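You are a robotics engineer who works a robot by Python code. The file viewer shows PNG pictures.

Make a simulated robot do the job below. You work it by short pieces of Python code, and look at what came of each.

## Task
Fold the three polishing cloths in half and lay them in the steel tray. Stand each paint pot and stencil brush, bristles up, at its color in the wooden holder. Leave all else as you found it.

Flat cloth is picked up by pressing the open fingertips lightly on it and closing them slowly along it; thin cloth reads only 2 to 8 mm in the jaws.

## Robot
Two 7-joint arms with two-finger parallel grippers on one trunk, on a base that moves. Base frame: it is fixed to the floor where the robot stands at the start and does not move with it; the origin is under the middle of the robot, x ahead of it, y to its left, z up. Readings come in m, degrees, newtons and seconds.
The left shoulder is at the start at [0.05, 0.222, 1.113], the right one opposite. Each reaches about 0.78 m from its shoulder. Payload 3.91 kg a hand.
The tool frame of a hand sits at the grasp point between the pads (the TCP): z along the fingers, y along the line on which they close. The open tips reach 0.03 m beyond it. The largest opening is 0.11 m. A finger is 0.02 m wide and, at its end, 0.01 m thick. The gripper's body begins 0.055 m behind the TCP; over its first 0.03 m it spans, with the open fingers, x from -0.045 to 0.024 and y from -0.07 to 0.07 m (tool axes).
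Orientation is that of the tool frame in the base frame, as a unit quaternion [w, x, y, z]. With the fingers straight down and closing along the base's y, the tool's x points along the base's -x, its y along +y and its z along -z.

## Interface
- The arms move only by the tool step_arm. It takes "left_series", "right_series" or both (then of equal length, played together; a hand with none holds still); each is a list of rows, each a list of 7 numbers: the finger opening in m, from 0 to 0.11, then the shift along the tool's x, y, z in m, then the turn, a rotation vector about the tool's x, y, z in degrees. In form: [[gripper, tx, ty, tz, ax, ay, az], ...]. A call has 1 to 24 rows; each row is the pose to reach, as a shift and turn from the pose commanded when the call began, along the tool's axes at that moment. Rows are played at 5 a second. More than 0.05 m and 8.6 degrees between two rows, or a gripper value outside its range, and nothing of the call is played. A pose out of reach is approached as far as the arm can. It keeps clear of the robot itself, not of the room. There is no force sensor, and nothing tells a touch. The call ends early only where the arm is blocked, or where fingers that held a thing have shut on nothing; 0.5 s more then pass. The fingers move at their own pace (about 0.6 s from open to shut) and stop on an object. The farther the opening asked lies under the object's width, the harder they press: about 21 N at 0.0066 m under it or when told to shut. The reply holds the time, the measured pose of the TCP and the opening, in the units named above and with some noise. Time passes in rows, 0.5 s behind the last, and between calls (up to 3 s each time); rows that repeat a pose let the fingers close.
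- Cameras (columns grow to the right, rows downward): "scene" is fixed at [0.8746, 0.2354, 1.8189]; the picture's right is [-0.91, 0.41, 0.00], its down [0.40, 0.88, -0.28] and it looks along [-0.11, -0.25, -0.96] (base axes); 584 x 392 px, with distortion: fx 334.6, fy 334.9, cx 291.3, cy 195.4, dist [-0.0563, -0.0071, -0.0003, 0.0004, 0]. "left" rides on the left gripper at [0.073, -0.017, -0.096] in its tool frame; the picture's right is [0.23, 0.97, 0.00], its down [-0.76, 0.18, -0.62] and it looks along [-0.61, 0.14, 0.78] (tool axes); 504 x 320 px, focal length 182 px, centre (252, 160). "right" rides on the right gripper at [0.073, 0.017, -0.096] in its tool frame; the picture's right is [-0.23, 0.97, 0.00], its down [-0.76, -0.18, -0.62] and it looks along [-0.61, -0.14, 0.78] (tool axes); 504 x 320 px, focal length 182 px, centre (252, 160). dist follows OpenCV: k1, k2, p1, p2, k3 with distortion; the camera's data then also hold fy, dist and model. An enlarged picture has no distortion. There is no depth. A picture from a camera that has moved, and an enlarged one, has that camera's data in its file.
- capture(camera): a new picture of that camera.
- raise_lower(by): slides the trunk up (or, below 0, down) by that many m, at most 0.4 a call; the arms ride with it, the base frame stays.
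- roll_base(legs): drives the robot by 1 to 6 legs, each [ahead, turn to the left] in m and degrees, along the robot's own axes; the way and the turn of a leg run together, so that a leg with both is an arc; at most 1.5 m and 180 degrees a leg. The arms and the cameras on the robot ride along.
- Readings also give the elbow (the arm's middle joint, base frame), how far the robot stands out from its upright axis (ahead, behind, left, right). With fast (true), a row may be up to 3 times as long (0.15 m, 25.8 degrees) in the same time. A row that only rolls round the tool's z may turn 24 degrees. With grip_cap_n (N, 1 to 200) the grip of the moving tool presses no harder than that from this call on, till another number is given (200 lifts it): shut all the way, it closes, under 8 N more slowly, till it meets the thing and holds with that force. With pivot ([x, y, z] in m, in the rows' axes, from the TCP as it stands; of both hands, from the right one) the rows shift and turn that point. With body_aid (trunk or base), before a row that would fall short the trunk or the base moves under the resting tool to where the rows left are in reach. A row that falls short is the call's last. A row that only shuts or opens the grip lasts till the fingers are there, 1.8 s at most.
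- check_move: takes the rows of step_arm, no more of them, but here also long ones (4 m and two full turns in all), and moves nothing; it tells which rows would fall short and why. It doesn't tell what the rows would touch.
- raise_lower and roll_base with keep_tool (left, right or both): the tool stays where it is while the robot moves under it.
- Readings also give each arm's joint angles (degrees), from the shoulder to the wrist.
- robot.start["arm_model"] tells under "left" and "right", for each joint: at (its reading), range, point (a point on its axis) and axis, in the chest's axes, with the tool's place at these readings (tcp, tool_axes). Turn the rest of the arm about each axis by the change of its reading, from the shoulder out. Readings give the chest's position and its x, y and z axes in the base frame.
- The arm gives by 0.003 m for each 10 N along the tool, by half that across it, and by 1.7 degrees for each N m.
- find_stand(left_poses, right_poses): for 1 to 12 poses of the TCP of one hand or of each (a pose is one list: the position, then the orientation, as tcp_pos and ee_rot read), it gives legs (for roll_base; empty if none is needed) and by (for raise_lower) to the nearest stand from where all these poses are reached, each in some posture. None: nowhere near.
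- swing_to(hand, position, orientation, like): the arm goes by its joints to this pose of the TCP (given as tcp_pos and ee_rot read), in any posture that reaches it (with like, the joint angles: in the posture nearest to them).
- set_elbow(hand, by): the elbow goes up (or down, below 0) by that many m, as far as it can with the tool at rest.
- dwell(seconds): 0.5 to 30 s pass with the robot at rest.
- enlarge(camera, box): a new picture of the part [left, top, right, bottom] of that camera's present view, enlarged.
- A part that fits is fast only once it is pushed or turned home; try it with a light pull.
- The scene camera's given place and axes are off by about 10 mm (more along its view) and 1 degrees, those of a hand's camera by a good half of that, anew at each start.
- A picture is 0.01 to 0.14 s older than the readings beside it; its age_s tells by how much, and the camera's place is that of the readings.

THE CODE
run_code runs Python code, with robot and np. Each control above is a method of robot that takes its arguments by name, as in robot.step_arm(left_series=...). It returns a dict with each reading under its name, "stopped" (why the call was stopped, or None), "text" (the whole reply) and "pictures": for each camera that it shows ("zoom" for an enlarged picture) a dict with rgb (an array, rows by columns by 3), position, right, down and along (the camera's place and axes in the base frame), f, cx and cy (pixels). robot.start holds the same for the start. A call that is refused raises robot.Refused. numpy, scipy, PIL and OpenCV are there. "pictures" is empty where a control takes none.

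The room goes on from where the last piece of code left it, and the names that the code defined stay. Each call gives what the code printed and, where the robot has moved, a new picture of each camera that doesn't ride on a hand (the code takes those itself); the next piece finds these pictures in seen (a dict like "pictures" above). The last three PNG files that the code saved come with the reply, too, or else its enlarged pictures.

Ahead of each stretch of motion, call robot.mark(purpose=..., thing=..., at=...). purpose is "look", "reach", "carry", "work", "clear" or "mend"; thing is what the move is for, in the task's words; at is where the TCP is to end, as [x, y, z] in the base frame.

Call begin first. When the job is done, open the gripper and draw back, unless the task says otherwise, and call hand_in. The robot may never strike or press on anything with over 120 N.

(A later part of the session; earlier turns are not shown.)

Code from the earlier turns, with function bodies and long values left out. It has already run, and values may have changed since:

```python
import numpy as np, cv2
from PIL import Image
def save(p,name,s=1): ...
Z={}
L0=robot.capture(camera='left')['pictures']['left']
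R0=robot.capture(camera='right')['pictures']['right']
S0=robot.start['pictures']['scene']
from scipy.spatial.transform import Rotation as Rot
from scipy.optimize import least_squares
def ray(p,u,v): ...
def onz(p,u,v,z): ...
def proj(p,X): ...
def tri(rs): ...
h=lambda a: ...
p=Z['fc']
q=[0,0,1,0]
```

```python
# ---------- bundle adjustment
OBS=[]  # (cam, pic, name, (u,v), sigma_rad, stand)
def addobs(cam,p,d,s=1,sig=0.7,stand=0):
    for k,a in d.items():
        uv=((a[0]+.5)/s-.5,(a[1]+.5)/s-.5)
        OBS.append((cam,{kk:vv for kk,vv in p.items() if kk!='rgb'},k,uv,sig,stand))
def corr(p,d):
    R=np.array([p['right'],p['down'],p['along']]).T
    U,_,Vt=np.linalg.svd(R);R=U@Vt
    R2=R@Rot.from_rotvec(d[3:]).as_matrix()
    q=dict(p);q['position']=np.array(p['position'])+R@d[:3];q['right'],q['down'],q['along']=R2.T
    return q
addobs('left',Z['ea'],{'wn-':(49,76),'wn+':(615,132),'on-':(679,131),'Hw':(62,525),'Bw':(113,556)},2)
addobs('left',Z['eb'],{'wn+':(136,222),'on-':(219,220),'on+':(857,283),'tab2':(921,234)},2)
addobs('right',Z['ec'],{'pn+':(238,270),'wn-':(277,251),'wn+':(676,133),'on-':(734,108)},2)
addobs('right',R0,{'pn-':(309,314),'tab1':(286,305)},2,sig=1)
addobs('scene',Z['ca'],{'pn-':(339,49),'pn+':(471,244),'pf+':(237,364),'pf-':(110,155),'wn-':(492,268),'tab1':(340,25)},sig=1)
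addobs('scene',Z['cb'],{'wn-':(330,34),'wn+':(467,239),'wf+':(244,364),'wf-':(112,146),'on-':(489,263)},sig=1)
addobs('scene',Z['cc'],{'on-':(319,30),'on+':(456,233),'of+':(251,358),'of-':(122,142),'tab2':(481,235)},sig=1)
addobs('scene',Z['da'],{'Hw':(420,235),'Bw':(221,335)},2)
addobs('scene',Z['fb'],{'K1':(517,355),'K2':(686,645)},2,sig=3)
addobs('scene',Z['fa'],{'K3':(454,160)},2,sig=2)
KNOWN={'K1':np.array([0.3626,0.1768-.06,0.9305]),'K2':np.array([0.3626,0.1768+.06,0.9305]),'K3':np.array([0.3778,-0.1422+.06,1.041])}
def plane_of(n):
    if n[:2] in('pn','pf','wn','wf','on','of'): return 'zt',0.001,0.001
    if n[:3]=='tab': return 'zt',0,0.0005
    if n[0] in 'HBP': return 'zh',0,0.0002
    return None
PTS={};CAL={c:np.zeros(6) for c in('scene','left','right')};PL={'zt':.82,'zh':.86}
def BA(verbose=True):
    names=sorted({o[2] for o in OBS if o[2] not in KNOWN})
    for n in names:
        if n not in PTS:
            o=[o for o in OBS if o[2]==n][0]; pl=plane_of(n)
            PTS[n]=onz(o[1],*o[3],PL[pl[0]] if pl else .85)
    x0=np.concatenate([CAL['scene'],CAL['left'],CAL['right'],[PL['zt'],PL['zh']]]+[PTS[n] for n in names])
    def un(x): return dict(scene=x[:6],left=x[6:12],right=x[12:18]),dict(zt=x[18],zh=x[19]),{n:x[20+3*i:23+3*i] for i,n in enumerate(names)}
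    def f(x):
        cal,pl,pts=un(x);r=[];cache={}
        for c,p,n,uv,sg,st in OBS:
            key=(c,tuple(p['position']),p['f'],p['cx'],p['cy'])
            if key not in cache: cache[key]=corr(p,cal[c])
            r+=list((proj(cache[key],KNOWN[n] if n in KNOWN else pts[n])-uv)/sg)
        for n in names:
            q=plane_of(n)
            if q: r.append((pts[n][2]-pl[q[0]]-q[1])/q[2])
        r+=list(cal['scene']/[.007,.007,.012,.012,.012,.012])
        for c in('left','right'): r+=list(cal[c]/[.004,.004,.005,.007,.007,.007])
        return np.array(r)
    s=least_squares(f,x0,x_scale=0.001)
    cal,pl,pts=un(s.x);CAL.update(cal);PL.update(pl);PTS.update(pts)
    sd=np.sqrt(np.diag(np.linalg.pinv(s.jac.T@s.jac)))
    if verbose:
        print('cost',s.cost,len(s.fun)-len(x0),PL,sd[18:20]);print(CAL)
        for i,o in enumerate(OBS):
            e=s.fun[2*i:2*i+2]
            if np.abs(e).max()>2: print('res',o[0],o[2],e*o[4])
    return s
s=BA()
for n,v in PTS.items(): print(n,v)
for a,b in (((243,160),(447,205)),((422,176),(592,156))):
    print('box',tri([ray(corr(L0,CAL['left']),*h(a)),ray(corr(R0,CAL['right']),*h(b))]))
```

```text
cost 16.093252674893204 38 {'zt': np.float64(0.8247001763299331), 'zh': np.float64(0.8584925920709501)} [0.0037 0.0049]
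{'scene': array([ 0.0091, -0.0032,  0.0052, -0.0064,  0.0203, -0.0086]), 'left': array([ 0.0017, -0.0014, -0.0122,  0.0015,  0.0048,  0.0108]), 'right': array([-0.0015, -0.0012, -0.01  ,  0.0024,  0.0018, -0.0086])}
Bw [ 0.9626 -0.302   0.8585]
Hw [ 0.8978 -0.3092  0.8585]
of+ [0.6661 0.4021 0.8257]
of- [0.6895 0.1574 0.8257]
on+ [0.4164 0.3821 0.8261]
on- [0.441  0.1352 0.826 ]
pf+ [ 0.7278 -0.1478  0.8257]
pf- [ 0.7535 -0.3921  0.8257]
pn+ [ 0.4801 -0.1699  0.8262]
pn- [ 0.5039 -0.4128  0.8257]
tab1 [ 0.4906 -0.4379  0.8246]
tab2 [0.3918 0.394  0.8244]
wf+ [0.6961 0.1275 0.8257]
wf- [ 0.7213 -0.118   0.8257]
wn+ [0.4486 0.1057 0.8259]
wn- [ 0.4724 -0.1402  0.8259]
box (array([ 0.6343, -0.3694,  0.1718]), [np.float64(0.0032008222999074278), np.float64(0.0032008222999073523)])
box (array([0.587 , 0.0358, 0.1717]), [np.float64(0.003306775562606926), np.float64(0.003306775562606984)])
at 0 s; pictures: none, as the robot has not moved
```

```python
AM=robot.start['arm_model']
def fk(side,q,full=False):
    m=AM[side];R=np.eye(3);t=np.zeros(3);pts=[];axs=[]
    for i in range(7):
        a=np.array(m['axis'][i]);a=a/np.linalg.norm(a);p=np.array(m['point'][i])
        pts.append(R@p+t);axs.append(R@a)
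        Ri=Rot.from_rotvec(a*np.radians(q[i]-m['at'][i])).as_matrix()
        t=R@(p-Ri@p)+t;R=R@Ri
    P=R@np.array(m['tcp'])+t;T=R@np.array(m['tool_axes']).T
    return (P,T,np.array(pts),np.array(axs)) if full else (P,T)
def ik(side,P,T,q0,it=60):
    rg=np.array(AM[side]['range']);q=np.array(q0,float);mid=rg.mean(1)
    for k in range(it):
        p,t,pts,axs=fk(side,q,True)
        e=np.r_[P-p,0.2*Rot.from_matrix(T@t.T).as_rotvec()]
        if np.linalg.norm(e)<2e-4: break
        J=np.vstack([np.cross(axs,p-pts).T,0.2*axs.T])
        w=np.ones(7)
        for _ in range(2):
            Jw=J*w;dq=w*(Jw.T@np.linalg.solve(Jw@Jw.T+4e-4*np.eye(6),e))
            bad=((q>=rg[:,1]-3.01)&(dq>0))|((q<=rg[:,0]+3.01)&(dq<0));w[bad]=0
        dq=np.degrees(dq);dq*=min(1,20/np.abs(dq).max())
        q=np.clip(q+dq,rg[:,0]+3,rg[:,1]-3)
    return q,np.linalg.norm(e)
def Rz(a): return Rot.from_euler('z',a,degrees=True).as_matrix()
def Ry(a): return Rot.from_euler('y',a,degrees=True).as_matrix()
def Rx(a): return Rot.from_euler('x',a,degrees=True).as_matrix()
DOWN=np.diag([-1.,1,-1])
e=PTS['tab2']-PTS['tab1'];TA=np.degrees(np.arctan2(-e[0],e[1]));print('table angle',TA)
TO=(PTS['tab1']+PTS['tab2'])/2;TO[2]=0;RT=Rz(TA)
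W=lambda u,v,z:TO+RT@np.array([u,v,z])
UV=lambda X:RT.T@(np.array(X)-TO)
def SC(p): return corr(p,CAL['scene'])
for n,v in PTS.items(): print(n,UV(v))
for k,(p,a,z) in dict(
  t1=(S0,(613,431),.86),t2=(S0,(727,610),.86),t3=(S0,(620,682),.86),t4=(S0,(509,495),.86),
  tab3=(S0,(274,287),.825),tab4=(S0,(528,783),.825),
  hw=(Z['da'],(420,235),.86),hr=(Z['db'],(670,402),.86),bw=(Z['da'],(221,335),.86),br=(Z['db'],(493,502),.86),
  potw=(Z['da'],(768,80),.88),poty=(Z['da'],(1081,582),.88),potr=(Z['db'],(870,140),.88),potb=(Z['db'],(1028,345),.88),potp=(Z['db'],(146,393),.88),potg=(Z['db'],(241,578),.88),
  g0=(Z['dc'],(527,82),.85),g1=(Z['dc'],(296,212),.85),b0=(Z['dc'],(790,560),.85),b1=(Z['dc'],(550,710),.85)).items():
    print(k,UV(onz(SC(p),*h(a),z)))
print('robot',UV([0,0,0]))
```

```text
table angle 6.77494473497923
Bw [ 0.4847 -0.3396  0.8585]
Hw [ 0.4195 -0.3391  0.8585]
of+ [0.2733 0.3946 0.8257]
of- [0.2677 0.1488 0.8257]
on+ [0.023  0.4041 0.8261]
on- [0.0183 0.1561 0.826 ]
pf+ [ 0.2697 -0.1588  0.8257]
pf- [ 0.2664 -0.4044  0.8257]
pn+ [ 0.0211 -0.1516  0.8262]
pn- [ 0.0161 -0.3956  0.8257]
tab1 [-0.     -0.4189  0.8246]
tab2 [0.     0.4189 0.8244]
wf+ [0.2707 0.1183 0.8257]
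wf- [ 0.2668 -0.1284  0.8257]
wn+ [0.0224 0.1258 0.8259]
wn- [ 0.017  -0.1211  0.8259]
t1 [0.287  0.0584 0.86  ]
t2 [0.2841 0.3531 0.86  ]
t3 [0.4588 0.3554 0.86  ]
t4 [0.4629 0.062  0.86  ]
tab3 [ 0.6276 -0.4278  0.825 ]
tab4 [0.6327 0.4068 0.825 ]
hw [ 0.4195 -0.3383  0.86  ]
hr [ 0.4207 -0.0434  0.86  ]
bw [ 0.4846 -0.3387  0.86  ]
br [ 0.4862 -0.0435  0.86  ]
potw [ 0.3087 -0.3202  0.88  ]
poty [ 0.308  -0.1352  0.88  ]
potr [ 0.3217 -0.0823  0.88  ]
potb [0.3127 0.0042 0.88  ]
potp [ 0.5639 -0.1262  0.88  ]
potg [ 0.565  -0.0572  0.88  ]
g0 [0.491  0.0605 0.85  ]
g1 [0.6007 0.0583 0.85  ]
b0 [0.4925 0.2843 0.85  ]
b1 [0.6032 0.2831 0.85  ]
robot [-0.4356  0.0738  0.    ]
at 0 s; pictures: none, as the robot has not moved
```

```python
p=SC(Z['fa'])
for nm,A,B in [('pelvis',(688,212),(738,292)),('yellow',(683,100),(825,318)),('chestpanel',(800,20),(888,138))]:
    zs=np.linspace(.4,1.3,181);d=[onz(p,*h(A),z)[1]+onz(p,*h(B),z)[1] for z in zs];z=zs[np.argmin(np.abs(d))]
    print(nm,onz(p,*h(A),z),onz(p,*h(B),z))
def tool(tilt=0,az=0,roll=0):
    # table frame: tilt forward (toward azimuth az), roll about tool z
    return RT@Rz(az)@Ry(-tilt)@DOWN@Rz(roll)
def chest(u,v,hd,z=1.1134): return W(u,v,z),RT@Rz(hd)
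def reach(side,st,P,T,seeds=None):
    c,R=st;best=None
    q0s=[AM[side]['at']] if seeds is None else seeds
    for q0 in q0s:
        for dq in (0,-90,90,-180,180):
            q=np.array(q0,float);q[6]=np.clip(q[6]+dq,-169,169)
            q,e=ik(side,R.T@(P-c),R.T@T,q,100)
            if best is None or e<best[1]-1e-4: best=(q,e)
            if e<3e-4: break
    q,e=best;_,_,pts,_=fk(side,q,True)
    return q.round(0),round(e,4),'d %.3f'%np.linalg.norm(R.T@(P-0.19*T[:,2]-c)-pts[1]),UV(c+R@pts[3]).round(2)
for st in [(-.18,.04,0),(-.19,.04,8)]:
    print(st);S=chest(*st)
    for nm,vc in (('or',.276),('wh',0),('pu',-.278)):
        print(nm,'L',*reach('left',S,W(.144,vc+.09,.855),tool(0,0,90)));print(nm,'R',*reach('right',S,W(.144,vc-.09,.855),tool(0,0,-90)))
    for u,z,t in ((.42,1.03,30),(.42,.96,30),(.32,.86,30)):
        print('tray L',*reach('left',S,W(u,.297,z),tool(t,0,90)));print('tray R',*reach('right',S,W(u,.117,z),tool(t,0,-90)))
print(tool(0,0,90),tool(30,0,90))
```

```text
pelvis [-0.0383 -0.0526  0.71  ] [-0.0356  0.053   0.71  ]
yellow [-0.0015 -0.1312  0.835 ] [0.0033 0.131  0.835 ]
chestpanel [ 0.1105 -0.0563  1.1   ] [0.1087 0.0567 1.1   ]
(-0.18, 0.04, 0)
or L [ 74.  82. -88. 126.  80. -80. -45.] 0.0 d 0.301 [-0.07  0.55  1.1 ]
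or R [  91.  -13. -104.   86.  -90.   76. -169.] 0.0104 d 0.464 [ 0.16 -0.1   1.11]
wh L [ 78.  27. -92. 119.  77. -89.   3.] 0.0 d 0.331 [0.14 0.38 1.06]
wh R [  57.   41.  -69.  127. -111.  102.  169.] 0.0001 d 0.297 [ 0.07 -0.36  0.99]
pu L [ 82. -20. -97.  70.  84. -81.   6.] 0.0411 d 0.531 [0.14 0.14 1.07]
pu R [ 106.   91. -120.  118.  -97.   78.  117.] 0.0001 d 0.338 [-0.11 -0.48  1.11]
tray L [ 95.  45. -82.  84.  73. -78. -51.] 0.0 d 0.463 [0.09 0.46 1.14]
tray R [ 111.  -11. -114.   49.  -82.   68.  150.] 0.0001 d 0.551 [ 0.14 -0.11  1.21]
tray L [ 89.  46. -87.  86.  69. -70. -48.] 0.0 d 0.456 [0.09 0.46 1.11]
tray R [ 103.  -10. -114.   52.  -91.   64.  156.] 0.0002 d 0.545 [ 0.15 -0.11  1.17]
tray L [ 80.  59. -96. 110.  54. -62. -29.] 0.0 d 0.368 [0.04 0.51 1.08]
tray R [  71.   -0.  -84.   81. -140.   87.  169.] 0.0001 d 0.473 [ 0.15 -0.16  1.02]
(-0.19, 0.04, 8)
or L [ 76.  67. -88. 118.  80. -83. -47.] 0.0 d 0.338 [-0.08  0.55  1.08]
or R [  90.   -4. -102.   89.  -90.   77. -169.] 0.0002 d 0.445 [ 0.18 -0.09  1.11]
wh L [ 79.  17. -93. 110.  78. -88.  -5.] 0.0001 d 0.368 [0.1  0.38 1.06]
wh R [  44.   48.  -55.  132. -114.  107.  169.] 0.0001 d 0.275 [ 0.07 -0.36  0.97]
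pu L [ 79. -20. -95.  71.  80. -79.   4.] 0.0808 d 0.558 [0.11 0.18 1.06]
pu R [ 106.  105. -117.  120.  -99.   82.  115.] 0.0 d 0.327 [-0.12 -0.47  1.09]
tray L [ 95.  29. -83.  70.  75. -75. -57.] 0.0001 d 0.504 [0.08 0.43 1.14]
tray R [ 108.    3. -106.   59.  -94.   73.  156.] 0.0 d 0.529 [ 0.17 -0.13  1.2 ]
tray L [ 89.  31. -87.  72.  71. -68. -54.] 0.0 d 0.497 [0.07 0.44 1.11]
tray R [ 101.    3. -108.   62. -100.   69.  161.] 0.0 d 0.523 [ 0.18 -0.13  1.17]
tray L [ 82.  45. -96. 100.  57. -61. -33.] 0.0 d 0.407 [0.02 0.49 1.08]
tray R [ 100.    4. -120.   87. -111.   63. -169.] 0.0001 d 0.452 [ 0.18 -0.14  1.16]
[[-0.118  0.993  0.   ]
 [ 0.993  0.118  0.   ]
 [ 0.     0.    -1.   ]] [[-0.118   0.86    0.4965]
 [ 0.993   0.1022  0.059 ]
 [-0.      0.5    -0.866 ]]
at 0 s; pictures: none, as the robot has not moved
```

```python
def brief(side,S,P,T):
    q,e,d,el=reach(side,S,P,T);return f"{side[0]}[j2={q[1]:.0f} j4={q[3]:.0f} j6={q[5]:.0f} j7={q[6]:.0f}{' FAIL%.3f'%e if e>1e-3 else ''}]"
for st in [(-.19,0,15),(-.19,0,8),(-.19,0,-15),(-.19,0,-22),(-.19,.04,8)]:
    print(st);S=chest(*st)
    for nm,vc in (('or',.276),('wh',0),('pu',-.278)):
        print(' ',nm,brief('left',S,W(.144,vc+.09,.855),tool(0,0,90)),brief('right',S,W(.144,vc-.09,.855),tool(0,0,90)))
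    if st[2]>0:
      for u,z,t in ((.42,1.03,30),(.42,.96,30),(.32,.86,30)):
        print('  tray',brief('left',S,W(u,.297,z),tool(t,0,90)),brief('right',S,W(u,.117,z),tool(t,0,90)))
for st in [(-.19,0,0),(-.19,0,-8),(-.17,0,0),(-.19,0,8)]:
    print(st);S=chest(*st)
    for t in (30,40,50):
        print('  rack',t,[brief('left',S,W(.535,v,.86),tool(t,0,180)) for v in (.06,.284)])
    for t in (30,45):
        print('  holder',t,[brief('right',S,W(.485,v,.95),tool(t,0,180)) for v in (-.34,-.043)])
    print('  farpots',[brief('right',S,W(.555,v,.88),tool(45,0,180)) for v in (-.126,-.057)])
```

```text
(-0.19, 0, 15)
  or l[j2=60 j4=108 j6=-84 j7=-56] r[j2=-6 j4=86 j6=67 j7=13]
  wh l[j2=17 j4=108 j6=-88 j7=-13] r[j2=51 j4=135 j6=71 j7=9]
  pu l[j2=-20 j4=75 j6=-81 j7=1 FAIL0.082] r[j2=115 j4=128 j6=86 j7=-60]
  tray l[j2=20 j4=56 j6=-73 j7=-68] r[j2=6 j4=61 j6=76 j7=-19]
  tray l[j2=22 j4=59 j6=-65 j7=-65] r[j2=7 j4=64 j6=71 j7=-14]
  tray l[j2=39 j4=91 j6=-57 j7=-44] r[j2=9 j4=87 j6=73 j7=12]
(-0.19, 0, 8)
  or l[j2=71 j4=114 j6=-82 j7=-55] r[j2=-14 j4=79 j6=68 j7=7]
  wh l[j2=25 j4=115 j6=-88 j7=-8] r[j2=41 j4=129 j6=70 j7=5]
  pu l[j2=-20 j4=72 j6=-94 j7=-2 FAIL0.048] r[j2=101 j4=125 j6=81 j7=-56]
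  tray l[j2=33 j4=68 j6=-75 j7=-62] r[j2=-6 j4=48 j6=74 j7=-26]
  tray l[j2=35 j4=71 j6=-67 j7=-59] r[j2=-5 j4=51 j6=69 j7=-21]
  tray l[j2=50 j4=99 j6=-58 j7=-40] r[j2=-0 j4=79 j6=70 j7=6]
(-0.19, 0, -15)
  or l[j2=111 j4=129 j6=-71 j7=-57] r[j2=-20 j4=77 j6=74 j7=1 FAIL0.082]
  wh l[j2=55 j4=135 j6=-87 j7=5] r[j2=12 j4=108 j6=68 j7=-12]
  pu l[j2=-2 j4=86 j6=-87 j7=13] r[j2=58 j4=108 j6=73 j7=-56]
(-0.19, 0, -22)
  or l[j2=124 j4=131 j6=-67 j7=-60] r[j2=-20 j4=83 j6=68 j7=-1 FAIL0.105]
  wh l[j2=65 j4=140 j6=-86 j7=8] r[j2=4 j4=102 j6=68 j7=-17]
  pu l[j2=7 j4=93 j6=-88 j7=19] r[j2=47 j4=101 j6=73 j7=-58]
(-0.19, 0.04, 8)
  or l[j2=67 j4=118 j6=-83 j7=-47] r[j2=-7 j4=89 j6=67 j7=10]
  wh l[j2=17 j4=110 j6=-88 j7=-5] r[j2=51 j4=132 j6=71 j7=-1]
  pu l[j2=-20 j4=71 j6=-79 j7=4 FAIL0.081] r[j2=105 j4=120 j6=82 j7=-65]
  tray l[j2=29 j4=70 j6=-75 j7=-57] r[j2=3 j4=59 j6=73 j7=-24]
  tray l[j2=31 j4=72 j6=-68 j7=-54] r[j2=3 j4=62 j6=69 j7=-19]
  tray l[j2=45 j4=100 j6=-61 j7=-33] r[j2=7 j4=87 j6=70 j7=8]
(-0.19, 0, 0)
  rack 30 ['l[j2=-15 j4=5 j6=-50 j7=-159 FAIL0.018]', 'l[j2=3 j4=9 j6=-55 j7=169 FAIL0.002]']
  rack 40 ['l[j2=-9 j4=15 j6=-43 j7=-144]', 'l[j2=24 j4=38 j6=-36 j7=-158]']
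  rack 50 ['l[j2=1 j4=36 j6=-40 j7=-118]', 'l[j2=3 j4=49 j6=-52 j7=169]']
  holder 30 ['r[j2=37 j4=53 j6=54 j7=16]', 'r[j2=1 j4=43 j6=59 j7=46]']
  holder 45 ['r[j2=46 j4=69 j6=38 j7=35]', 'r[j2=9 j4=62 j6=55 j7=68]']
  farpots ['r[j2=4 j4=29 j6=38 j7=41]', 'r[j2=-12 j4=8 j6=38 j7=33 FAIL0.005]']
(-0.19, 0, -8)
  rack 30 ['l[j2=7 j4=29 j6=-55 j7=-142]', 'l[j2=36 j4=42 j6=-50 j7=-162]']
  rack 40 ['l[j2=13 j4=46 j6=-46 j7=-122]', 'l[j2=41 j4=55 j6=-36 j7=-145]']
  rack 50 ['l[j2=15 j4=55 j6=-40 j7=-98]', 'l[j2=42 j4=63 j6=-22 j7=-115]']
  holder 30 ['r[j2=19 j4=33 j6=56 j7=6]', 'r[j2=-20 j4=13 j6=61 j7=28 FAIL0.003]']
  holder 45 ['r[j2=30 j4=56 j6=36 j7=26]', 'r[j2=-6 j4=46 j6=49 j7=60]']
  farpots ['r[j2=-16 j4=5 j6=34 j7=19 FAIL0.019]', 'r[j2=-20 j4=5 j6=33 j7=23 FAIL0.033]']
(-0.17, 0, 0)
  rack 30 ['l[j2=-12 j4=8 j6=-53 j7=-155 FAIL0.002]', 'l[j2=24 j4=35 j6=-50 j7=-165]']
  rack 40 ['l[j2=1 j4=38 j6=-45 j7=-127]', 'l[j2=30 j4=50 j6=-35 j7=-148]']
  rack 50 ['l[j2=6 j4=49 j6=-44 j7=-109]', 'l[j2=3 j4=59 j6=-56 j7=169]']
  holder 30 ['r[j2=42 j4=62 j6=54 j7=22]', 'r[j2=5 j4=54 j6=59 j7=53]']
  holder 45 ['r[j2=50 j4=76 j6=40 j7=39]', 'r[j2=12 j4=69 j6=58 j7=73]']
  farpots ['r[j2=11 j4=44 j6=40 j7=53]', 'r[j2=-1 j4=32 j6=42 j7=52]']
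(-0.19, 0, 8)
  rack 30 ['l[j2=-12 j4=23 j6=-44 j7=-145 FAIL0.049]', 'l[j2=-1 j4=5 j6=-46 j7=169 FAIL0.029]']
  rack 40 ['l[j2=-20 j4=5 j6=-37 j7=-159 FAIL0.026]', 'l[j2=-4 j4=8 j6=-42 j7=169 FAIL0.008]']
  rack 50 ['l[j2=-20 j4=8 j6=-31 j7=-140 FAIL0.011]', 'l[j2=-3 j4=27 j6=-41 j7=169]']
  holder 30 ['r[j2=54 j4=65 j6=57 j7=22]', 'r[j2=18 j4=60 j6=64 j7=56]']
  holder 45 ['r[j2=62 j4=79 j6=43 j7=37]', 'r[j2=23 j4=74 j6=60 j7=74]']
  farpots ['r[j2=23 j4=51 j6=43 j7=56]', 'r[j2=12 j4=42 j6=45 j7=58]']
at 0 s; pictures: none, as the robot has not moved
```

```python
ST={}
def upd(r):
    for k,v in r.items():
        if k not in('pictures','text'): ST[k]=v
    if r.get('stopped'): print('STOPPED',r['stopped'])
    return r
robot.mark(purpose='reach',thing='orange polishing cloth',at=[float(x) for x in W(.144,.366,.96)])
r=upd(robot.roll_base(legs=[[0.248,0],[0,14.5]]))
print(r['text'])
L1=robot.capture(camera='left')['pictures']['left'];R1=robot.capture(camera='right')['pictures']['right']
save(L1,'L.png',2);save(R1,'R.png',2)
```

```text
STOPPED stopped in leg 1: the robot was blocked (the scanner: something stands in the base's way); the commanded pose is now the measured one
time: 6.2
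left_tcp_pos: [0.5975, 0.1768, 0.9595]
left_ee_rot: [0.0, 0.0, 1.0, -0.001]
left_opening: 0.11
left_joint angles: [87.8, 50.9, -79.9, 122.2, 93.4, -97.8, 71.4]
left_elbow: [0.488, 0.441, 1.109]
right_tcp_pos: [0.6127, -0.1422, 1.0701]
right_ee_rot: [0.0, 0.001, 1.0, 0.001]
right_opening: 0.11
right_joint angles: [116.1, 41.3, -92.4, 110.2, -66.4, 97.0, -110.0]
right_elbow: [0.498, -0.404, 1.217]
trunk travel left (down, up): [-0.355, 0.127]
robot x, y, heading: [0.2337, -0.0048, -0.2]
stands out: [0.42, 0.29, 0.5, 0.46]
chest position: [0.2349, 0.0, 1.1134]
chest axes: [[1.0, 0.0, 0.0], [0.0, 1.0, 0.0], [0.0, 0.0, 1.0]]
stopped in leg 1: the robot was blocked (the scanner: something stands in the base's way); the commanded pose is now the measured one
at 6 s; pictures: scene, L.png, R.png
```

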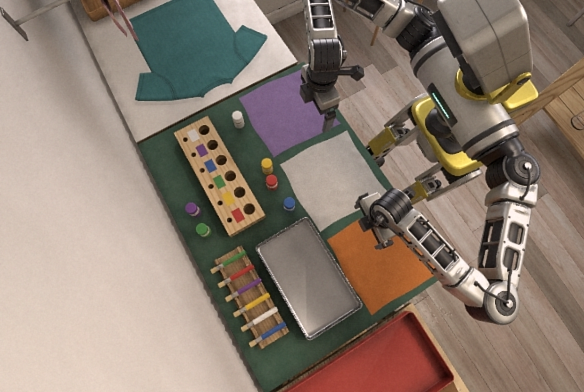

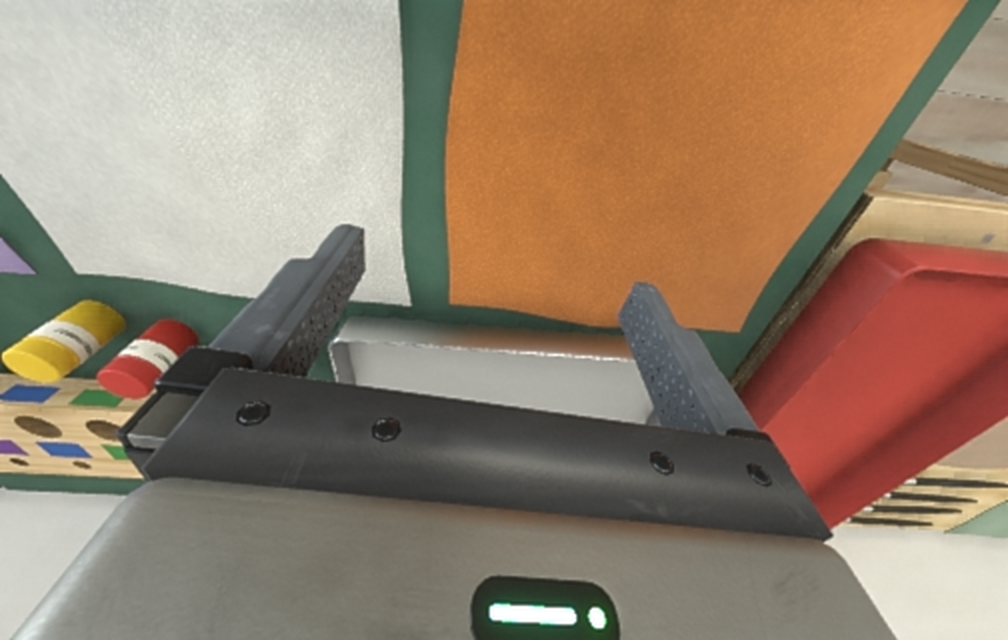

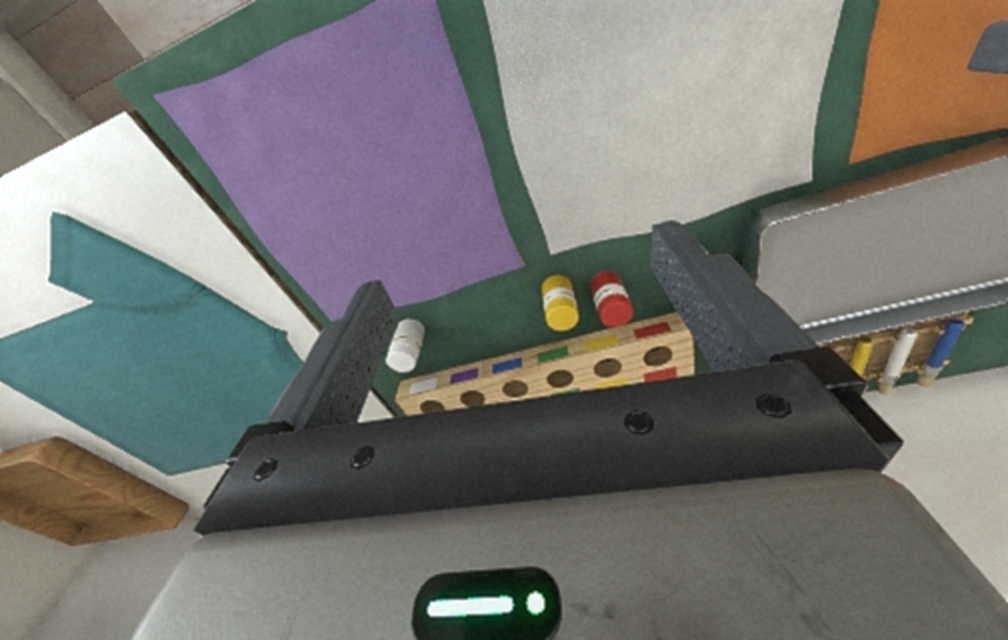

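```python
def zoom(cam,box): return robot.enlarge(camera=cam,box=[int(round(b)) for b in box])['pictures']['zoom']
def zoom_at(cam,p,X,w=84):
    Hh,Ww=(392,584) if cam=='scene' else (320,504)
    uv=proj(corr(p,CAL[cam]),X);hh=w*Hh/Ww
    l=np.clip(uv[0]-w/2,0,Ww-w);t=np.clip(uv[1]-hh/2,0,Hh-hh)
    return zoom(cam,[l,t,l+w,t+hh])
Z['g1']=zoom('right',[185,125,355,215]);save(Z['g1'],'za.png',2)
Z['g2']=zoom('left',[0,110,120,250]);save(Z['g2'],'zb.png',2)
Z['g3']=zoom('scene',[340,90,520,250]);save(Z['g3'],'zc.png',2)
```

```text
at 6 s; pictures: za.png, zb.png, zc.png
```

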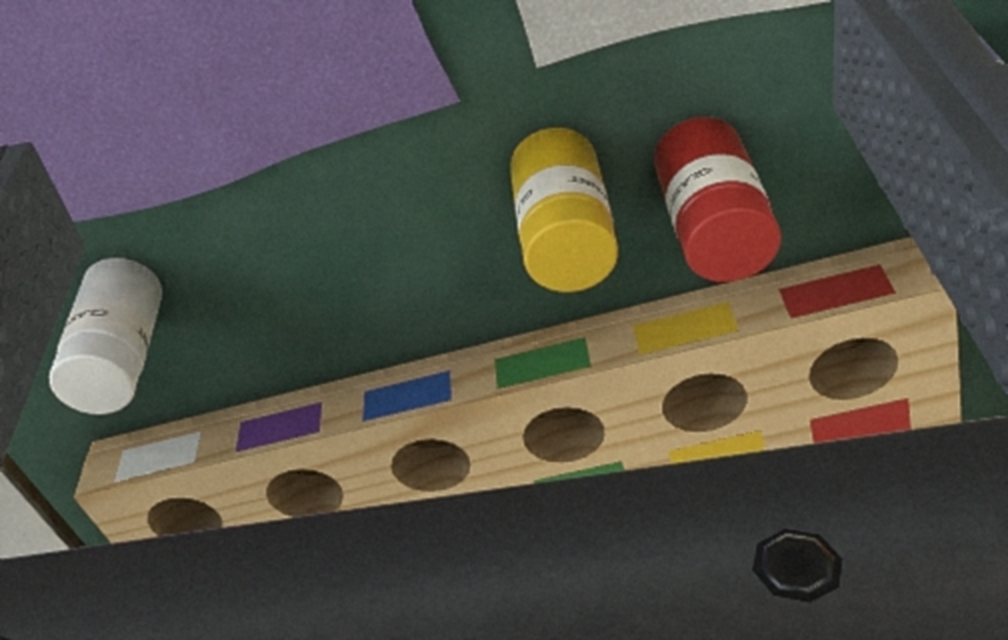

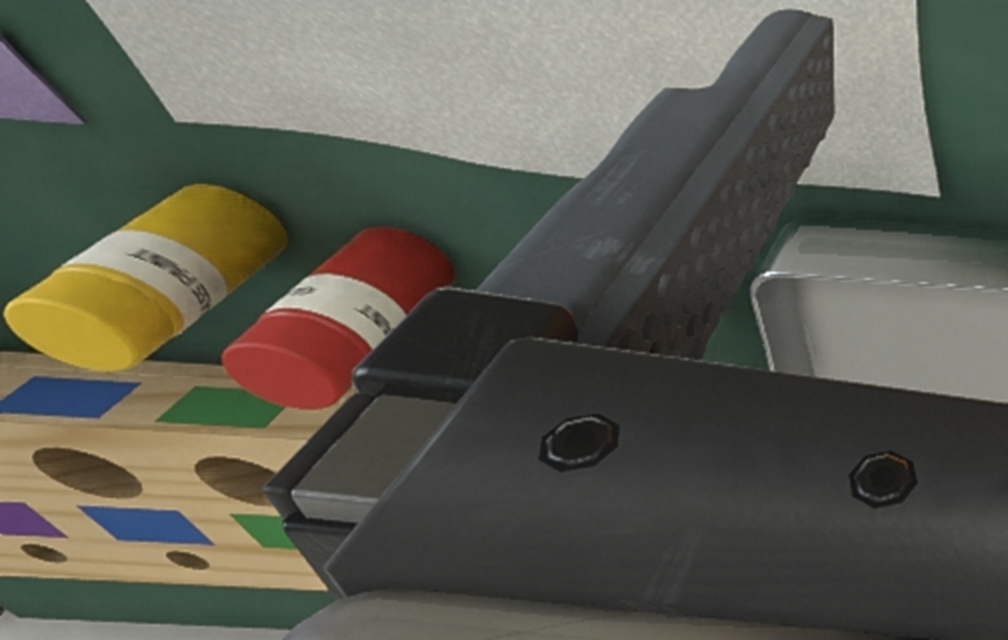

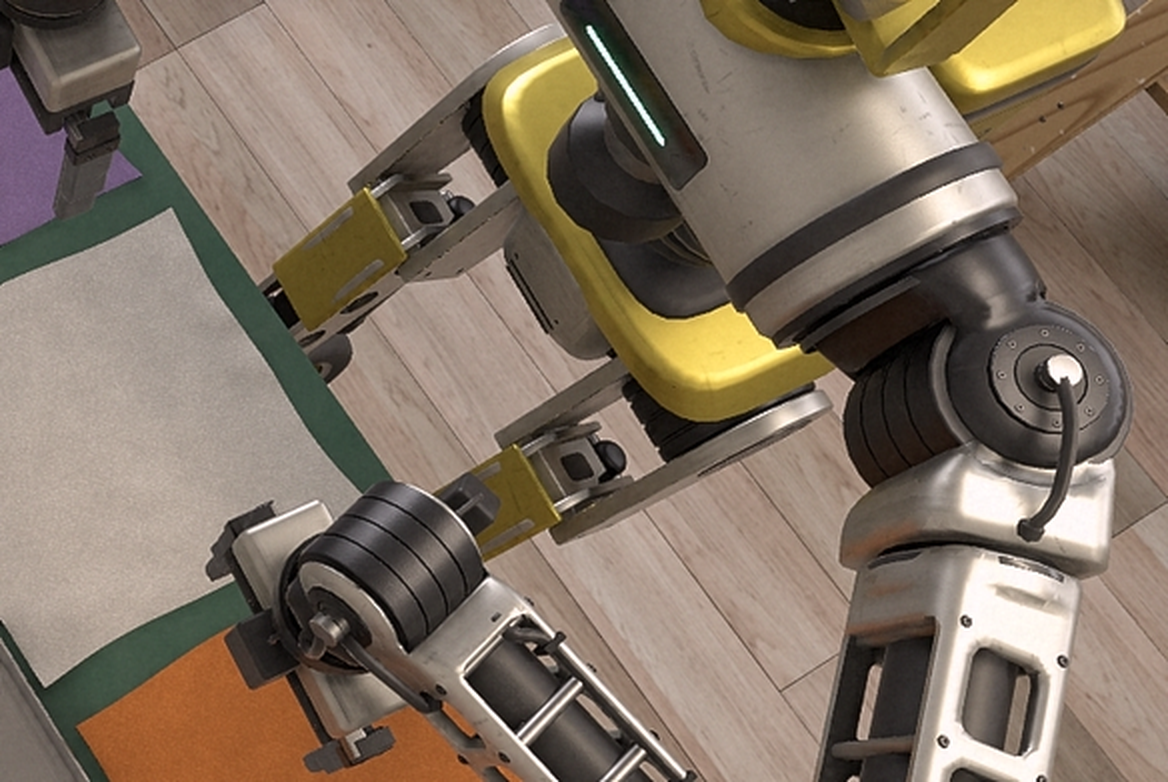

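```python
def cloth_corner(cam,p,name):
    X=PTS[name];c=np.mean([PTS[name[0]+s] for s in('n-','n+','f-','f+')],0)
    z=zoom_at(cam,p,X,84 if cam!='scene' else 98);zc=corr(z,CAL[cam])
    inn=proj(zc,X+(c-X)*0.12);uv=proj(zc,X)
    im=cv2.GaussianBlur(z['rgb'].astype(np.float32),(0,0),0.8)
    i,j=int(inn[1]),int(inn[0]);col=np.median(im[max(i-3,0):i+4,max(j-3,0):j+4].reshape(-1,3),0)
    o=proj(zc,X+(X-c)*0.05);i2,j2=int(o[1]),int(o[0]);bg=np.median(im[i2-2:i2+3,j2-2:j2+3].reshape(-1,3),0)
    t=((im-bg)@(col-bg))/((col-bg)@(col-bg));m=(t>0.45).astype(np.uint8)
    n,lab=cv2.connectedComponents(m);m=lab==lab[i,j]
    yy,xx=np.nonzero(m);k=np.hypot(xx-uv[0],yy-uv[1])<45;xx,yy=xx[k],yy[k]
    a=[proj(zc,X+0.05*(PTS[o]-X))-uv for o in (name[0]+('f' if name[1]=='n' else 'n')+name[2],name[:2]+('+' if name[2]=='-' else '-'))]
    d=-(a[0]/np.linalg.norm(a[0])+a[1]/np.linalg.norm(a[1]));d/=np.linalg.norm(d)
    s=xx*d[0]+yy*d[1];k=s>s.max()-0.8
    res=np.array([xx[k].mean(),yy[k].mean()])+d*1.0
    return z,res,uv
tiles=[]
for cam,p,names in (('right',R1,['pn-','pf+','wf-','wf+','of-']),('left',L1,['pf+','wf-','wf+','of-','of+'])):
    for n in names:
        z,res,uv=cloth_corner(cam,p,n);print(cam,n,res,res-uv)
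        addobs(cam,z,{n:res},1,sig=1.0,stand=1)
        im=z['rgb'].astype(np.uint8).copy();cv2.circle(im,tuple(int(round(a)) for a in res),5,(255,0,0),1)
        im=cv2.copyMakeBorder(im,60,60,60,60,cv2.BORDER_CONSTANT);x,y=int(res[0]),int(res[1]);tiles.append(im[y:y+120,x:x+120])
Image.fromarray(np.vstack([np.hstack(tiles[:5]),np.hstack(tiles[5:])])).save('t.png')
addobs('right',Z['g1'],dict(Hp=(305,494),Hb=(431,465),Hg=(563,434),Hy=(705,402),Hr=(853,368),Ty=(570,255),Tr=(731,243),Tw=(91,383)),2,sig=0.8)
addobs('left',Z['g2'],dict(Hb=(86,473),Bb=(187,560),Bp=(43,553),Ty=(72,333),Tr=(280,374)),2,sig=1)
addobs('scene',Z['da'],dict(Hp=(510,392),Hb=(603,554),Hg=(698,719),Bp=(310,495),Bb=(401,660),Tw=(768,80),Ty=(1081,582)),2)
addobs('scene',Z['db'],dict(Hg=(500,108),Hy=(584,254),Hr=(670,402),Bb=(248,58),Bg=(327,202),By=(409,350),Br=(493,502),Tr=(870,140),Tb=(1028,345),Tp=(146,393),Tg=(241,578)),2)
PL['zp']=0.88
_pl=plane_of
def plane_of(n):
    if n[0]=='T': return 'zp',0,0.0003
    return _pl(n)
def BA(verbose=True):
    names=sorted({o[2] for o in OBS if o[2] not in KNOWN});pk=sorted(PL)
    for n in names:
        if n not in PTS:
            o=[o for o in OBS if o[2]==n][0]; pl=plane_of(n)
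            PTS[n]=onz(corr(o[1],CAL[o[0]]),*o[3],PL[pl[0]] if pl else .85)
    x0=np.concatenate([CAL['scene'],CAL['left'],CAL['right'],[PL[k] for k in pk]]+[PTS[n] for n in names]);b=18+len(pk)
    def un(x): return dict(scene=x[:6],left=x[6:12],right=x[12:18]),dict(zip(pk,x[18:b])),{n:x[b+3*i:b+3+3*i] for i,n in enumerate(names)}
    def f(x):
        cal,pl,pts=un(x);r=[];cache={}
        for c,p,n,uv,sg,st in OBS:
            key=(c,tuple(p['position']),p['f'],p['cx'],p['cy'])
            if key not in cache: cache[key]=corr(p,cal[c])
            r+=list((proj(cache[key],KNOWN[n] if n in KNOWN else pts[n])-uv)/sg)
        for n in names:
            q=plane_of(n)
            if q: r.append((pts[n][2]-pl[q[0]]-q[1])/q[2])
        r+=list(cal['scene']/[.007,.007,.012,.012,.012,.012])
        for c in('left','right'): r+=list(cal[c]/[.004,.004,.005,.007,.007,.007])
        return np.array(r)
    s=least_squares(f,x0,x_scale=0.001,loss='soft_l1',f_scale=2,max_nfev=25)
    cal,pl,pts=un(s.x);CAL.update(cal);PL.update(pl);PTS.update(pts)
    sd=np.sqrt(np.diag(np.linalg.pinv(s.jac.T@s.jac)))
    if verbose:
        print('cost',s.cost,len(s.fun)-len(x0),PL,sd[18:b]);print(CAL)
        for i,o in enumerate(OBS):
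            e=s.fun[2*i:2*i+2]
            if np.abs(e).max()>2.5: print('res',o[0],o[2],e*o[4])
    return s
s=BA()
for n,v in sorted(PTS.items()): print(n,UV(v))
```

```text
right pn- [254.359 181.775] [ 4.3453 21.736 ]
right pf+ [254.8849 168.9659] [ 1.6844 10.1337]
right wf- [255.0109 167.8722] [0.0703 8.1191]
right wf+ [252.2388 175.6739] [ 1.5605 14.6876]
right of- [249.105 167.919] [-3.0467  9.4244]
Traceback (most recent call last):
  File "code14", line 20, in <module>
    z,res,uv=cloth_corner(cam,p,n);print(cam,n,res,res-uv)
             ~~~~~~~~~~~~^^^^^^^^^
  File "code14", line 14, in cloth_corner
    s=xx*d[0]+yy*d[1];k=s>s.max()-0.8
                          ~~~~~^^
ValueError: zero-size array to reduction operation maximum which has no identity
at 6 s; pictures: 033_zoom.png, 034_zoom.png, 035_zoom.png
```

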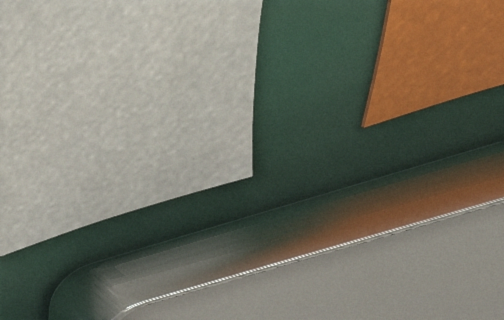

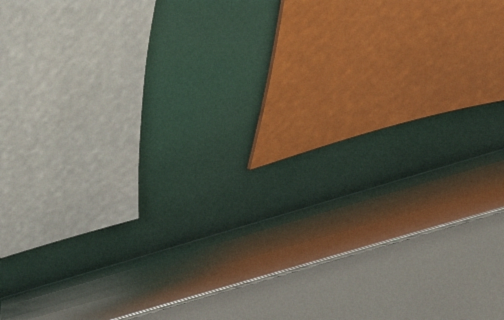

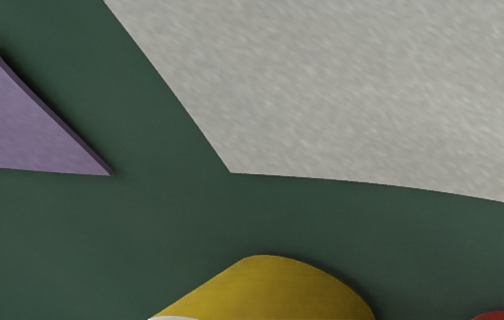

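```python
for cam,p,names in (('left',L1,['wf-','wf+','of-','of+']),):
    for n in names:
        try: z,res,uv=cloth_corner(cam,p,n);print(cam,n,res,res-uv)
        except Exception as e: print(n,e);continue
        addobs(cam,z,{n:res},1,sig=1.0,stand=1)
        im=z['rgb'].astype(np.uint8).copy();cv2.circle(im,tuple(int(round(a)) for a in res),5,(255,0,0),1)
        im=cv2.copyMakeBorder(im,60,60,60,60,cv2.BORDER_CONSTANT);x,y=int(res[0]),int(res[1]);tiles.append(im[y:y+120,x:x+120])
Image.fromarray(np.hstack(tiles)).save('t.png')
addobs('right',Z['g1'],dict(Hp=(305,494),Hb=(431,465),Hg=(563,434),Hy=(705,402),Hr=(853,368),Ty=(570,255),Tr=(731,243),Tw=(91,383)),2,sig=0.8)
addobs('left',Z['g2'],{'Hb':(86,473),'Bb':(187,560),'Bp':(43,553),'Ty':(72,333),'Tr':(280,374),'pf+':(86,124)},2,sig=1)
addobs('scene',Z['da'],dict(Hp=(510,392),Hb=(603,554),Hg=(698,719),Bp=(310,495),Bb=(401,660),Tw=(768,80),Ty=(1081,582)),2)
addobs('scene',Z['db'],dict(Hg=(500,108),Hy=(584,254),Hr=(670,402),Bb=(248,58),Bg=(327,202),By=(409,350),Br=(493,502),Tr=(870,140),Tb=(1028,345),Tp=(146,393),Tg=(241,578)),2)
PL['zp']=0.88;PL['zc']=0.826
def plane_of(n):
    if n[0]=='T': return 'zp',0,0.0003
    if n[:2] in('pn','pf','wn','wf','on','of'): return 'zc',0,0.0005
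    if n[:3]=='tab': return 'zt',0,0.0005
    if n[0] in 'HBP': return 'zh',0,0.0002
def BA(verbose=True):
    names=sorted({o[2] for o in OBS if o[2] not in KNOWN});pk=sorted(PL)
    for n in names:
        if n not in PTS:
            o=[o for o in OBS if o[2]==n][0]; pl=plane_of(n)
            PTS[n]=onz(corr(o[1],CAL[o[0]]),*o[3],PL[pl[0]] if pl else .85)
    x0=np.concatenate([CAL['scene'],CAL['left'],CAL['right'],[PL[k] for k in pk]]+[PTS[n] for n in names]);b=18+len(pk)
    def un(x): return dict(scene=x[:6],left=x[6:12],right=x[12:18]),dict(zip(pk,x[18:b])),{n:x[b+3*i:b+3+3*i] for i,n in enumerate(names)}
    def f(x):
        cal,pl,pts=un(x);r=[];cache={}
        for c,p,n,uv,sg,st in OBS:
            key=(c,tuple(p['position']),p['f'],p['cx'],p['cy'])
            if key not in cache: cache[key]=corr(p,cal[c])
            r+=list((proj(cache[key],KNOWN[n] if n in KNOWN else pts[n])-uv)/sg)
        for n in names:
            q=plane_of(n)
            if q: r.append((pts[n][2]-pl[q[0]]-q[1])/q[2])
        r+=list(cal['scene']/[.007,.007,.012,.012,.012,.012])
        for c in('left','right'): r+=list(cal[c]/[.004,.004,.005,.007,.007,.007])
        r.append((pl['zc']-pl['zt']-.002)/.001)
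        return np.array(r)
    s=least_squares(f,x0,x_scale=0.001,loss='soft_l1',f_scale=2,max_nfev=25)
    cal,pl,pts=un(s.x);CAL.update(cal);PL.update(pl);PTS.update(pts)
    sd=np.sqrt(np.diag(np.linalg.pinv(s.jac.T@s.jac)))
    if verbose:
        print('cost',s.cost,len(s.fun)-len(x0),PL,sd[18:b]);print(CAL,sd[:18])
        for i,o in enumerate(OBS):
            e=s.fun[2*i:2*i+2]
            if np.abs(e).max()>2.5: print('res',o[0],o[2],e*o[4])
    return s
s=BA()
for n,v in sorted(PTS.items()): print(n,UV(v))
```

```text
left wf- [227.493  169.0619] [ 3.3411 10.061 ]
left wf+ [248.8832 173.9302] [-2.2294 14.7883]
left of- [249.5747 168.3182] [-2.7075  8.9013]
left of+ [254.4155 168.5763] [3.2489 7.8812]
cost 22.517794413516402 87 {'zt': np.float64(0.8214773182555326), 'zh': np.float64(0.8586191654775704), 'zp': np.float64(0.8814976598941675), 'zc': np.float64(0.8243844900278366)} [0.003  0.0031 0.003  0.0031]
{'scene': array([ 0.0128, -0.001 , -0.0081, -0.0043,  0.0117, -0.0078]), 'left': array([ 0.0028, -0.0017, -0.013 ,  0.0012,  0.0012,  0.0098]), 'right': array([-0.0045, -0.0018, -0.0133, -0.0031, -0.0013, -0.0074])} [0.0043 0.0032 0.0038 0.0034 0.0043 0.002  0.0016 0.0028 0.0019 0.0029 0.0025 0.002  0.0022 0.0028 0.0021 0.0039 0.0036 0.002 ]
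Bb [ 0.4924 -0.2272  0.8586]
Bg [ 0.4928 -0.1669  0.8586]
Bp [ 0.4922 -0.2876  0.8586]
Br [ 0.4932 -0.0466  0.8586]
Bw [ 0.4921 -0.3477  0.8586]
By [ 0.4929 -0.1067  0.8586]
Hb [ 0.4262 -0.227   0.8586]
Hg [ 0.4265 -0.167   0.8586]
Hp [ 0.4261 -0.2871  0.8586]
Hr [ 0.4267 -0.0464  0.8586]
Hw [ 0.4258 -0.3471  0.8586]
Hy [ 0.4267 -0.1063  0.8586]
Tb [0.3172 0.0025 0.8815]
Tg [ 0.5728 -0.0597  0.8815]
Tp [ 0.5719 -0.1299  0.8815]
Tr [ 0.3263 -0.0852  0.8815]
Tw [ 0.3133 -0.3269  0.8814]
Ty [ 0.3127 -0.1386  0.8815]
of+ [0.2766 0.3978 0.8244]
of- [0.2717 0.1477 0.8241]
on+ [0.024  0.4057 0.8243]
on- [0.0194 0.1554 0.8243]
pf+ [ 0.2747 -0.1637  0.8243]
pf- [ 0.2705 -0.4142  0.8244]
pn+ [ 0.0219 -0.1564  0.8245]
pn- [ 0.017  -0.4054  0.8244]
tab1 [-0.0001 -0.4294  0.8214]
tab2 [0.0012 0.4213 0.8213]
wf+ [0.2759 0.1172 0.8253]
wf- [ 0.2708 -0.1331  0.8244]
wn+ [0.0234 0.1249 0.8242]
wn- [ 0.0179 -0.1254  0.8244]
at 6 s; pictures: t.png
```

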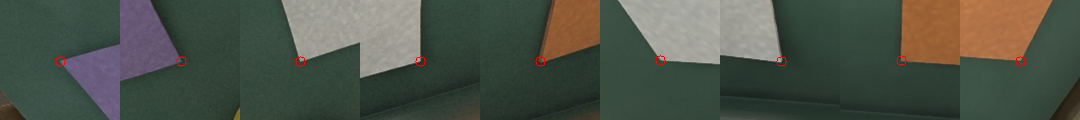

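```python
def qR(q): return Rot.from_quat([q[1],q[2],q[3],q[0]]).as_matrix()
def pose(side): return np.array(ST[side+'_tcp_pos']),qR(ST[side+'_ee_rot'])
tiles=[];FT={}
for side,p in (('left',L1),('right',R1)):
    P,T=pose(side);row=[]
    for sy in(-1,1):
        z=zoom_at(side,p,P+T@[0,sy*.057,.026]);FT[side,sy]=z
        im=z['rgb'].astype(np.uint8).copy()
        for cal,col in ((np.zeros(6),(255,0,0)),(CAL[side],(0,0,255))):
            for x in(-.01,.01):
                for y in (.055,.065):
                    uv=proj(corr(z,cal),P+T@[x,sy*y,.03]);cv2.circle(im,tuple(int(round(a)) for a in uv),2,col,-1)
        row.append(im)
    tiles.append(np.hstack(row))
Image.fromarray(np.vstack(tiles)).resize((1512,960),Image.LANCZOS).save('t.png')
```

```text
at 6 s; pictures: t.png
```

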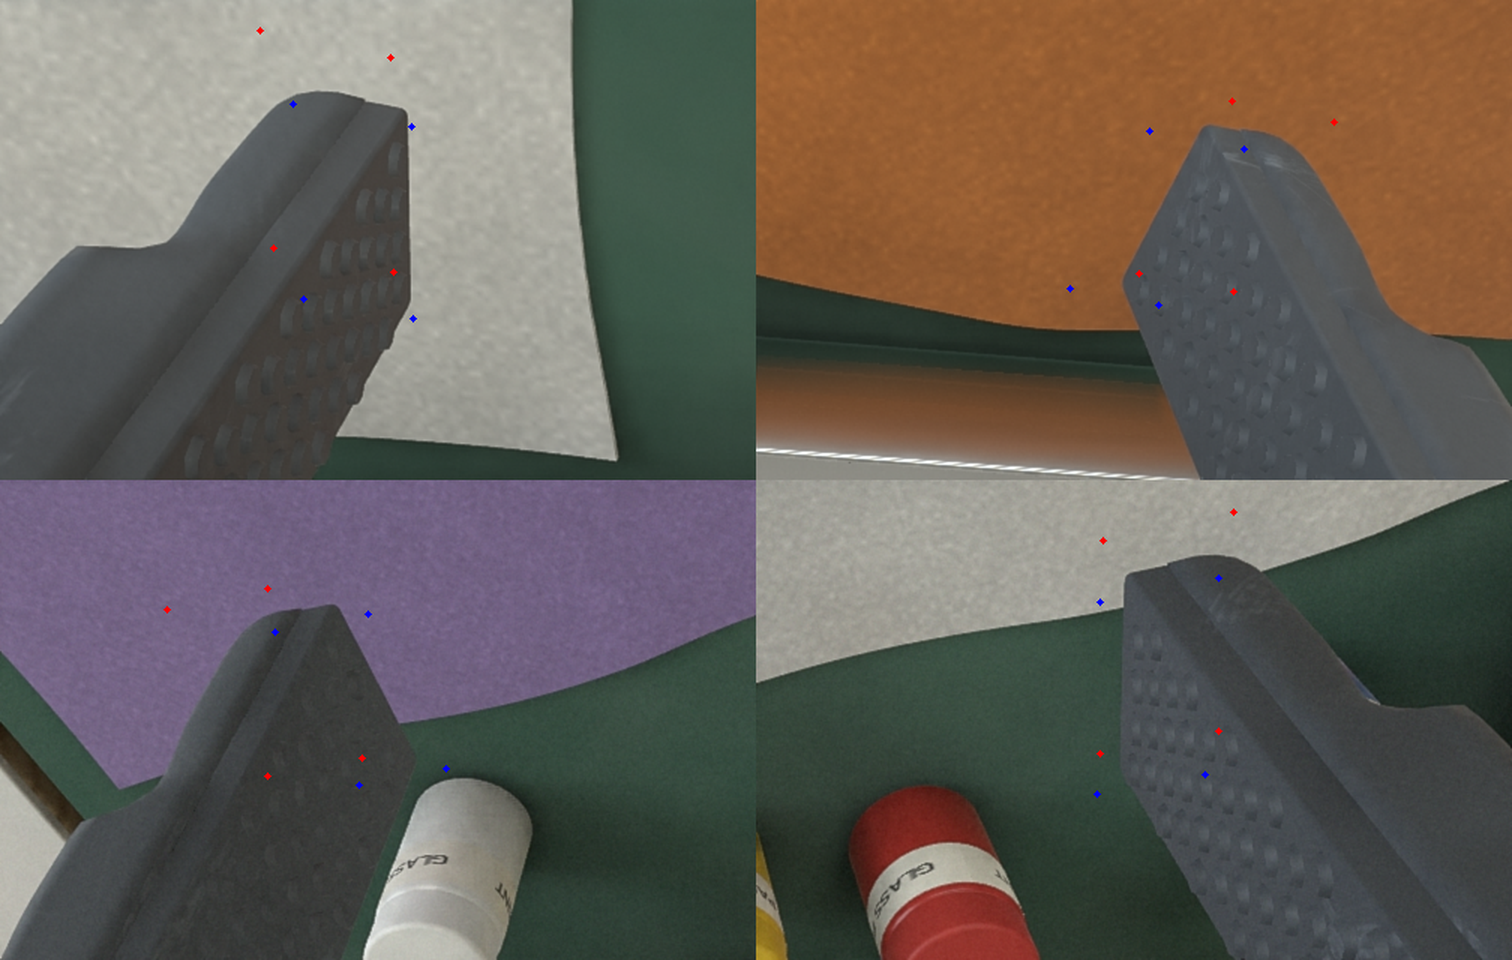

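```python
pk={('left',-1):((407,109),(411,301)),('left',1):((449,124),(366,282)),('right',-1):((337,123),(416,280)),('right',1):((370,94),(365,293))}
for (side,sy),(a,b) in pk.items():
    P,T=pose(side)
    for x,uv in ((.01,a),(-.01,b)):
        n=f'K{side}{sy}{x}';KNOWN[n]=P+T@[x,sy*.0555,.03];addobs(side,FT[side,sy],{n:uv},1.5,sig=3)
OBS[:]=[(c,p,n,uv,(8 if n in('K1','K2') else 5 if n=='K3' else sg),st) for c,p,n,uv,sg,st in OBS]
s=BA()
for i,o in enumerate(OBS):
    if o[2][0]=='K': print(o[2],s.fun[2*i:2*i+2]*o[4])
for n,v in sorted(PTS.items()): print(n,UV(v))
```

```text
cost 22.350368458982434 103 {'zt': np.float64(0.8169986189168125), 'zh': np.float64(0.8542787225579898), 'zp': np.float64(0.8772194593204746), 'zc': np.float64(0.8200099370886801)} [0.0008 0.0011 0.0008 0.0011]
{'scene': array([ 0.0089,  0.0019, -0.003 , -0.0031,  0.0112, -0.0073]), 'left': array([ 0.    , -0.0016, -0.0068,  0.    ,  0.0013,  0.0102]), 'right': array([-0.0033, -0.001 , -0.007 , -0.0028, -0.0043, -0.0075])} [0.0038 0.0028 0.0018 0.0028 0.0037 0.0015 0.0003 0.0005 0.0005 0.0027 0.0016 0.0016 0.0004 0.0005 0.0005 0.0029 0.0023 0.0013]
K1 [11.3353 -4.0706]
K2 [12.4045 -4.8972]
K3 [ 3.8302 -1.6911]
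Kleft-10.01 [ 0.7566 -3.3357]
Kleft-1-0.01 [-0.1668  2.8474]
Kleft10.01 [ 0.2898 -2.0356]
Kleft1-0.01 [-2.3151  2.1913]
Kright-10.01 [-1.4381 -2.1798]
Kright-1-0.01 [1.8659 1.2803]
Kright10.01 [ 0.3866 -0.4635]
Kright1-0.01 [0.245  1.6286]
Bb [ 0.4962 -0.2289  0.8543]
Bg [ 0.4965 -0.1687  0.8543]
Bp [ 0.4959 -0.2893  0.8543]
Br [ 0.497  -0.0485  0.8543]
Bw [ 0.4958 -0.3495  0.8543]
By [ 0.4967 -0.1085  0.8543]
Hb [ 0.43   -0.2287  0.8543]
Hg [ 0.4303 -0.1687  0.8543]
Hp [ 0.4299 -0.2888  0.8543]
Hr [ 0.4305 -0.0483  0.8543]
Hw [ 0.4296 -0.3488  0.8543]
Hy [ 0.4305 -0.1081  0.8543]
Tb [0.3212 0.0008 0.8772]
Tg [ 0.5765 -0.0615  0.8772]
Tp [ 0.5756 -0.1316  0.8772]
Tr [ 0.3302 -0.0869  0.8772]
Tw [ 0.3171 -0.3285  0.8772]
Ty [ 0.3166 -0.1402  0.8773]
of+ [0.281  0.3954 0.8201]
of- [0.276  0.1456 0.8198]
on+ [0.0285 0.4034 0.8199]
on- [0.0237 0.1534 0.8199]
pf+ [ 0.2787 -0.1653  0.8199]
pf- [ 0.2743 -0.4159  0.82  ]
pn+ [ 0.026  -0.158   0.8201]
pn- [ 0.0206 -0.4071  0.82  ]
tab1 [ 0.0038 -0.4312  0.8169]
tab2 [0.0057 0.419  0.8168]
wf+ [0.2801 0.1151 0.821 ]
wf- [ 0.2749 -0.1347  0.8201]
wn+ [0.0277 0.1228 0.8199]
wn- [ 0.022  -0.1271  0.82  ]
at 6 s; pictures: none, as the robot has not moved
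```

```python
r=upd(robot.roll_base(legs=[[0,14.5]]))
print(r['text'])
L2=robot.capture(camera='left')['pictures']['left'];R2=robot.capture(camera='right')['pictures']['right']
save(L2,'L.png',2);save(R2,'R.png',2)
```

```text
time: 7.8
left_tcp_pos: [0.5425, 0.2608, 0.9594]
left_ee_rot: [0.0, -0.124, 0.992, -0.001]
left_opening: 0.11
left_joint angles: [87.8, 51.0, -79.9, 122.3, 93.4, -97.8, 71.4]
left_elbow: [0.371, 0.49, 1.109]
right_tcp_pos: [0.636, -0.0447, 1.07]
right_ee_rot: [0.0, -0.123, 0.992, 0.001]
right_opening: 0.11
right_joint angles: [116.0, 41.3, -92.3, 110.2, -66.4, 97.0, -109.9]
right_elbow: [0.589, -0.327, 1.217]
trunk travel left (down, up): [-0.355, 0.127]
robot x, y, heading: [0.2363, -0.0, 14.6]
stands out: [0.42, 0.29, 0.5, 0.46]
chest position: [0.2349, 0.0, 1.1134]
chest axes: [[0.9692, 0.2461, 0.0], [-0.2461, 0.9692, 0.0], [0.0, 0.0, 1.0]]
at 8 s; pictures: scene, L.png, R.png
```

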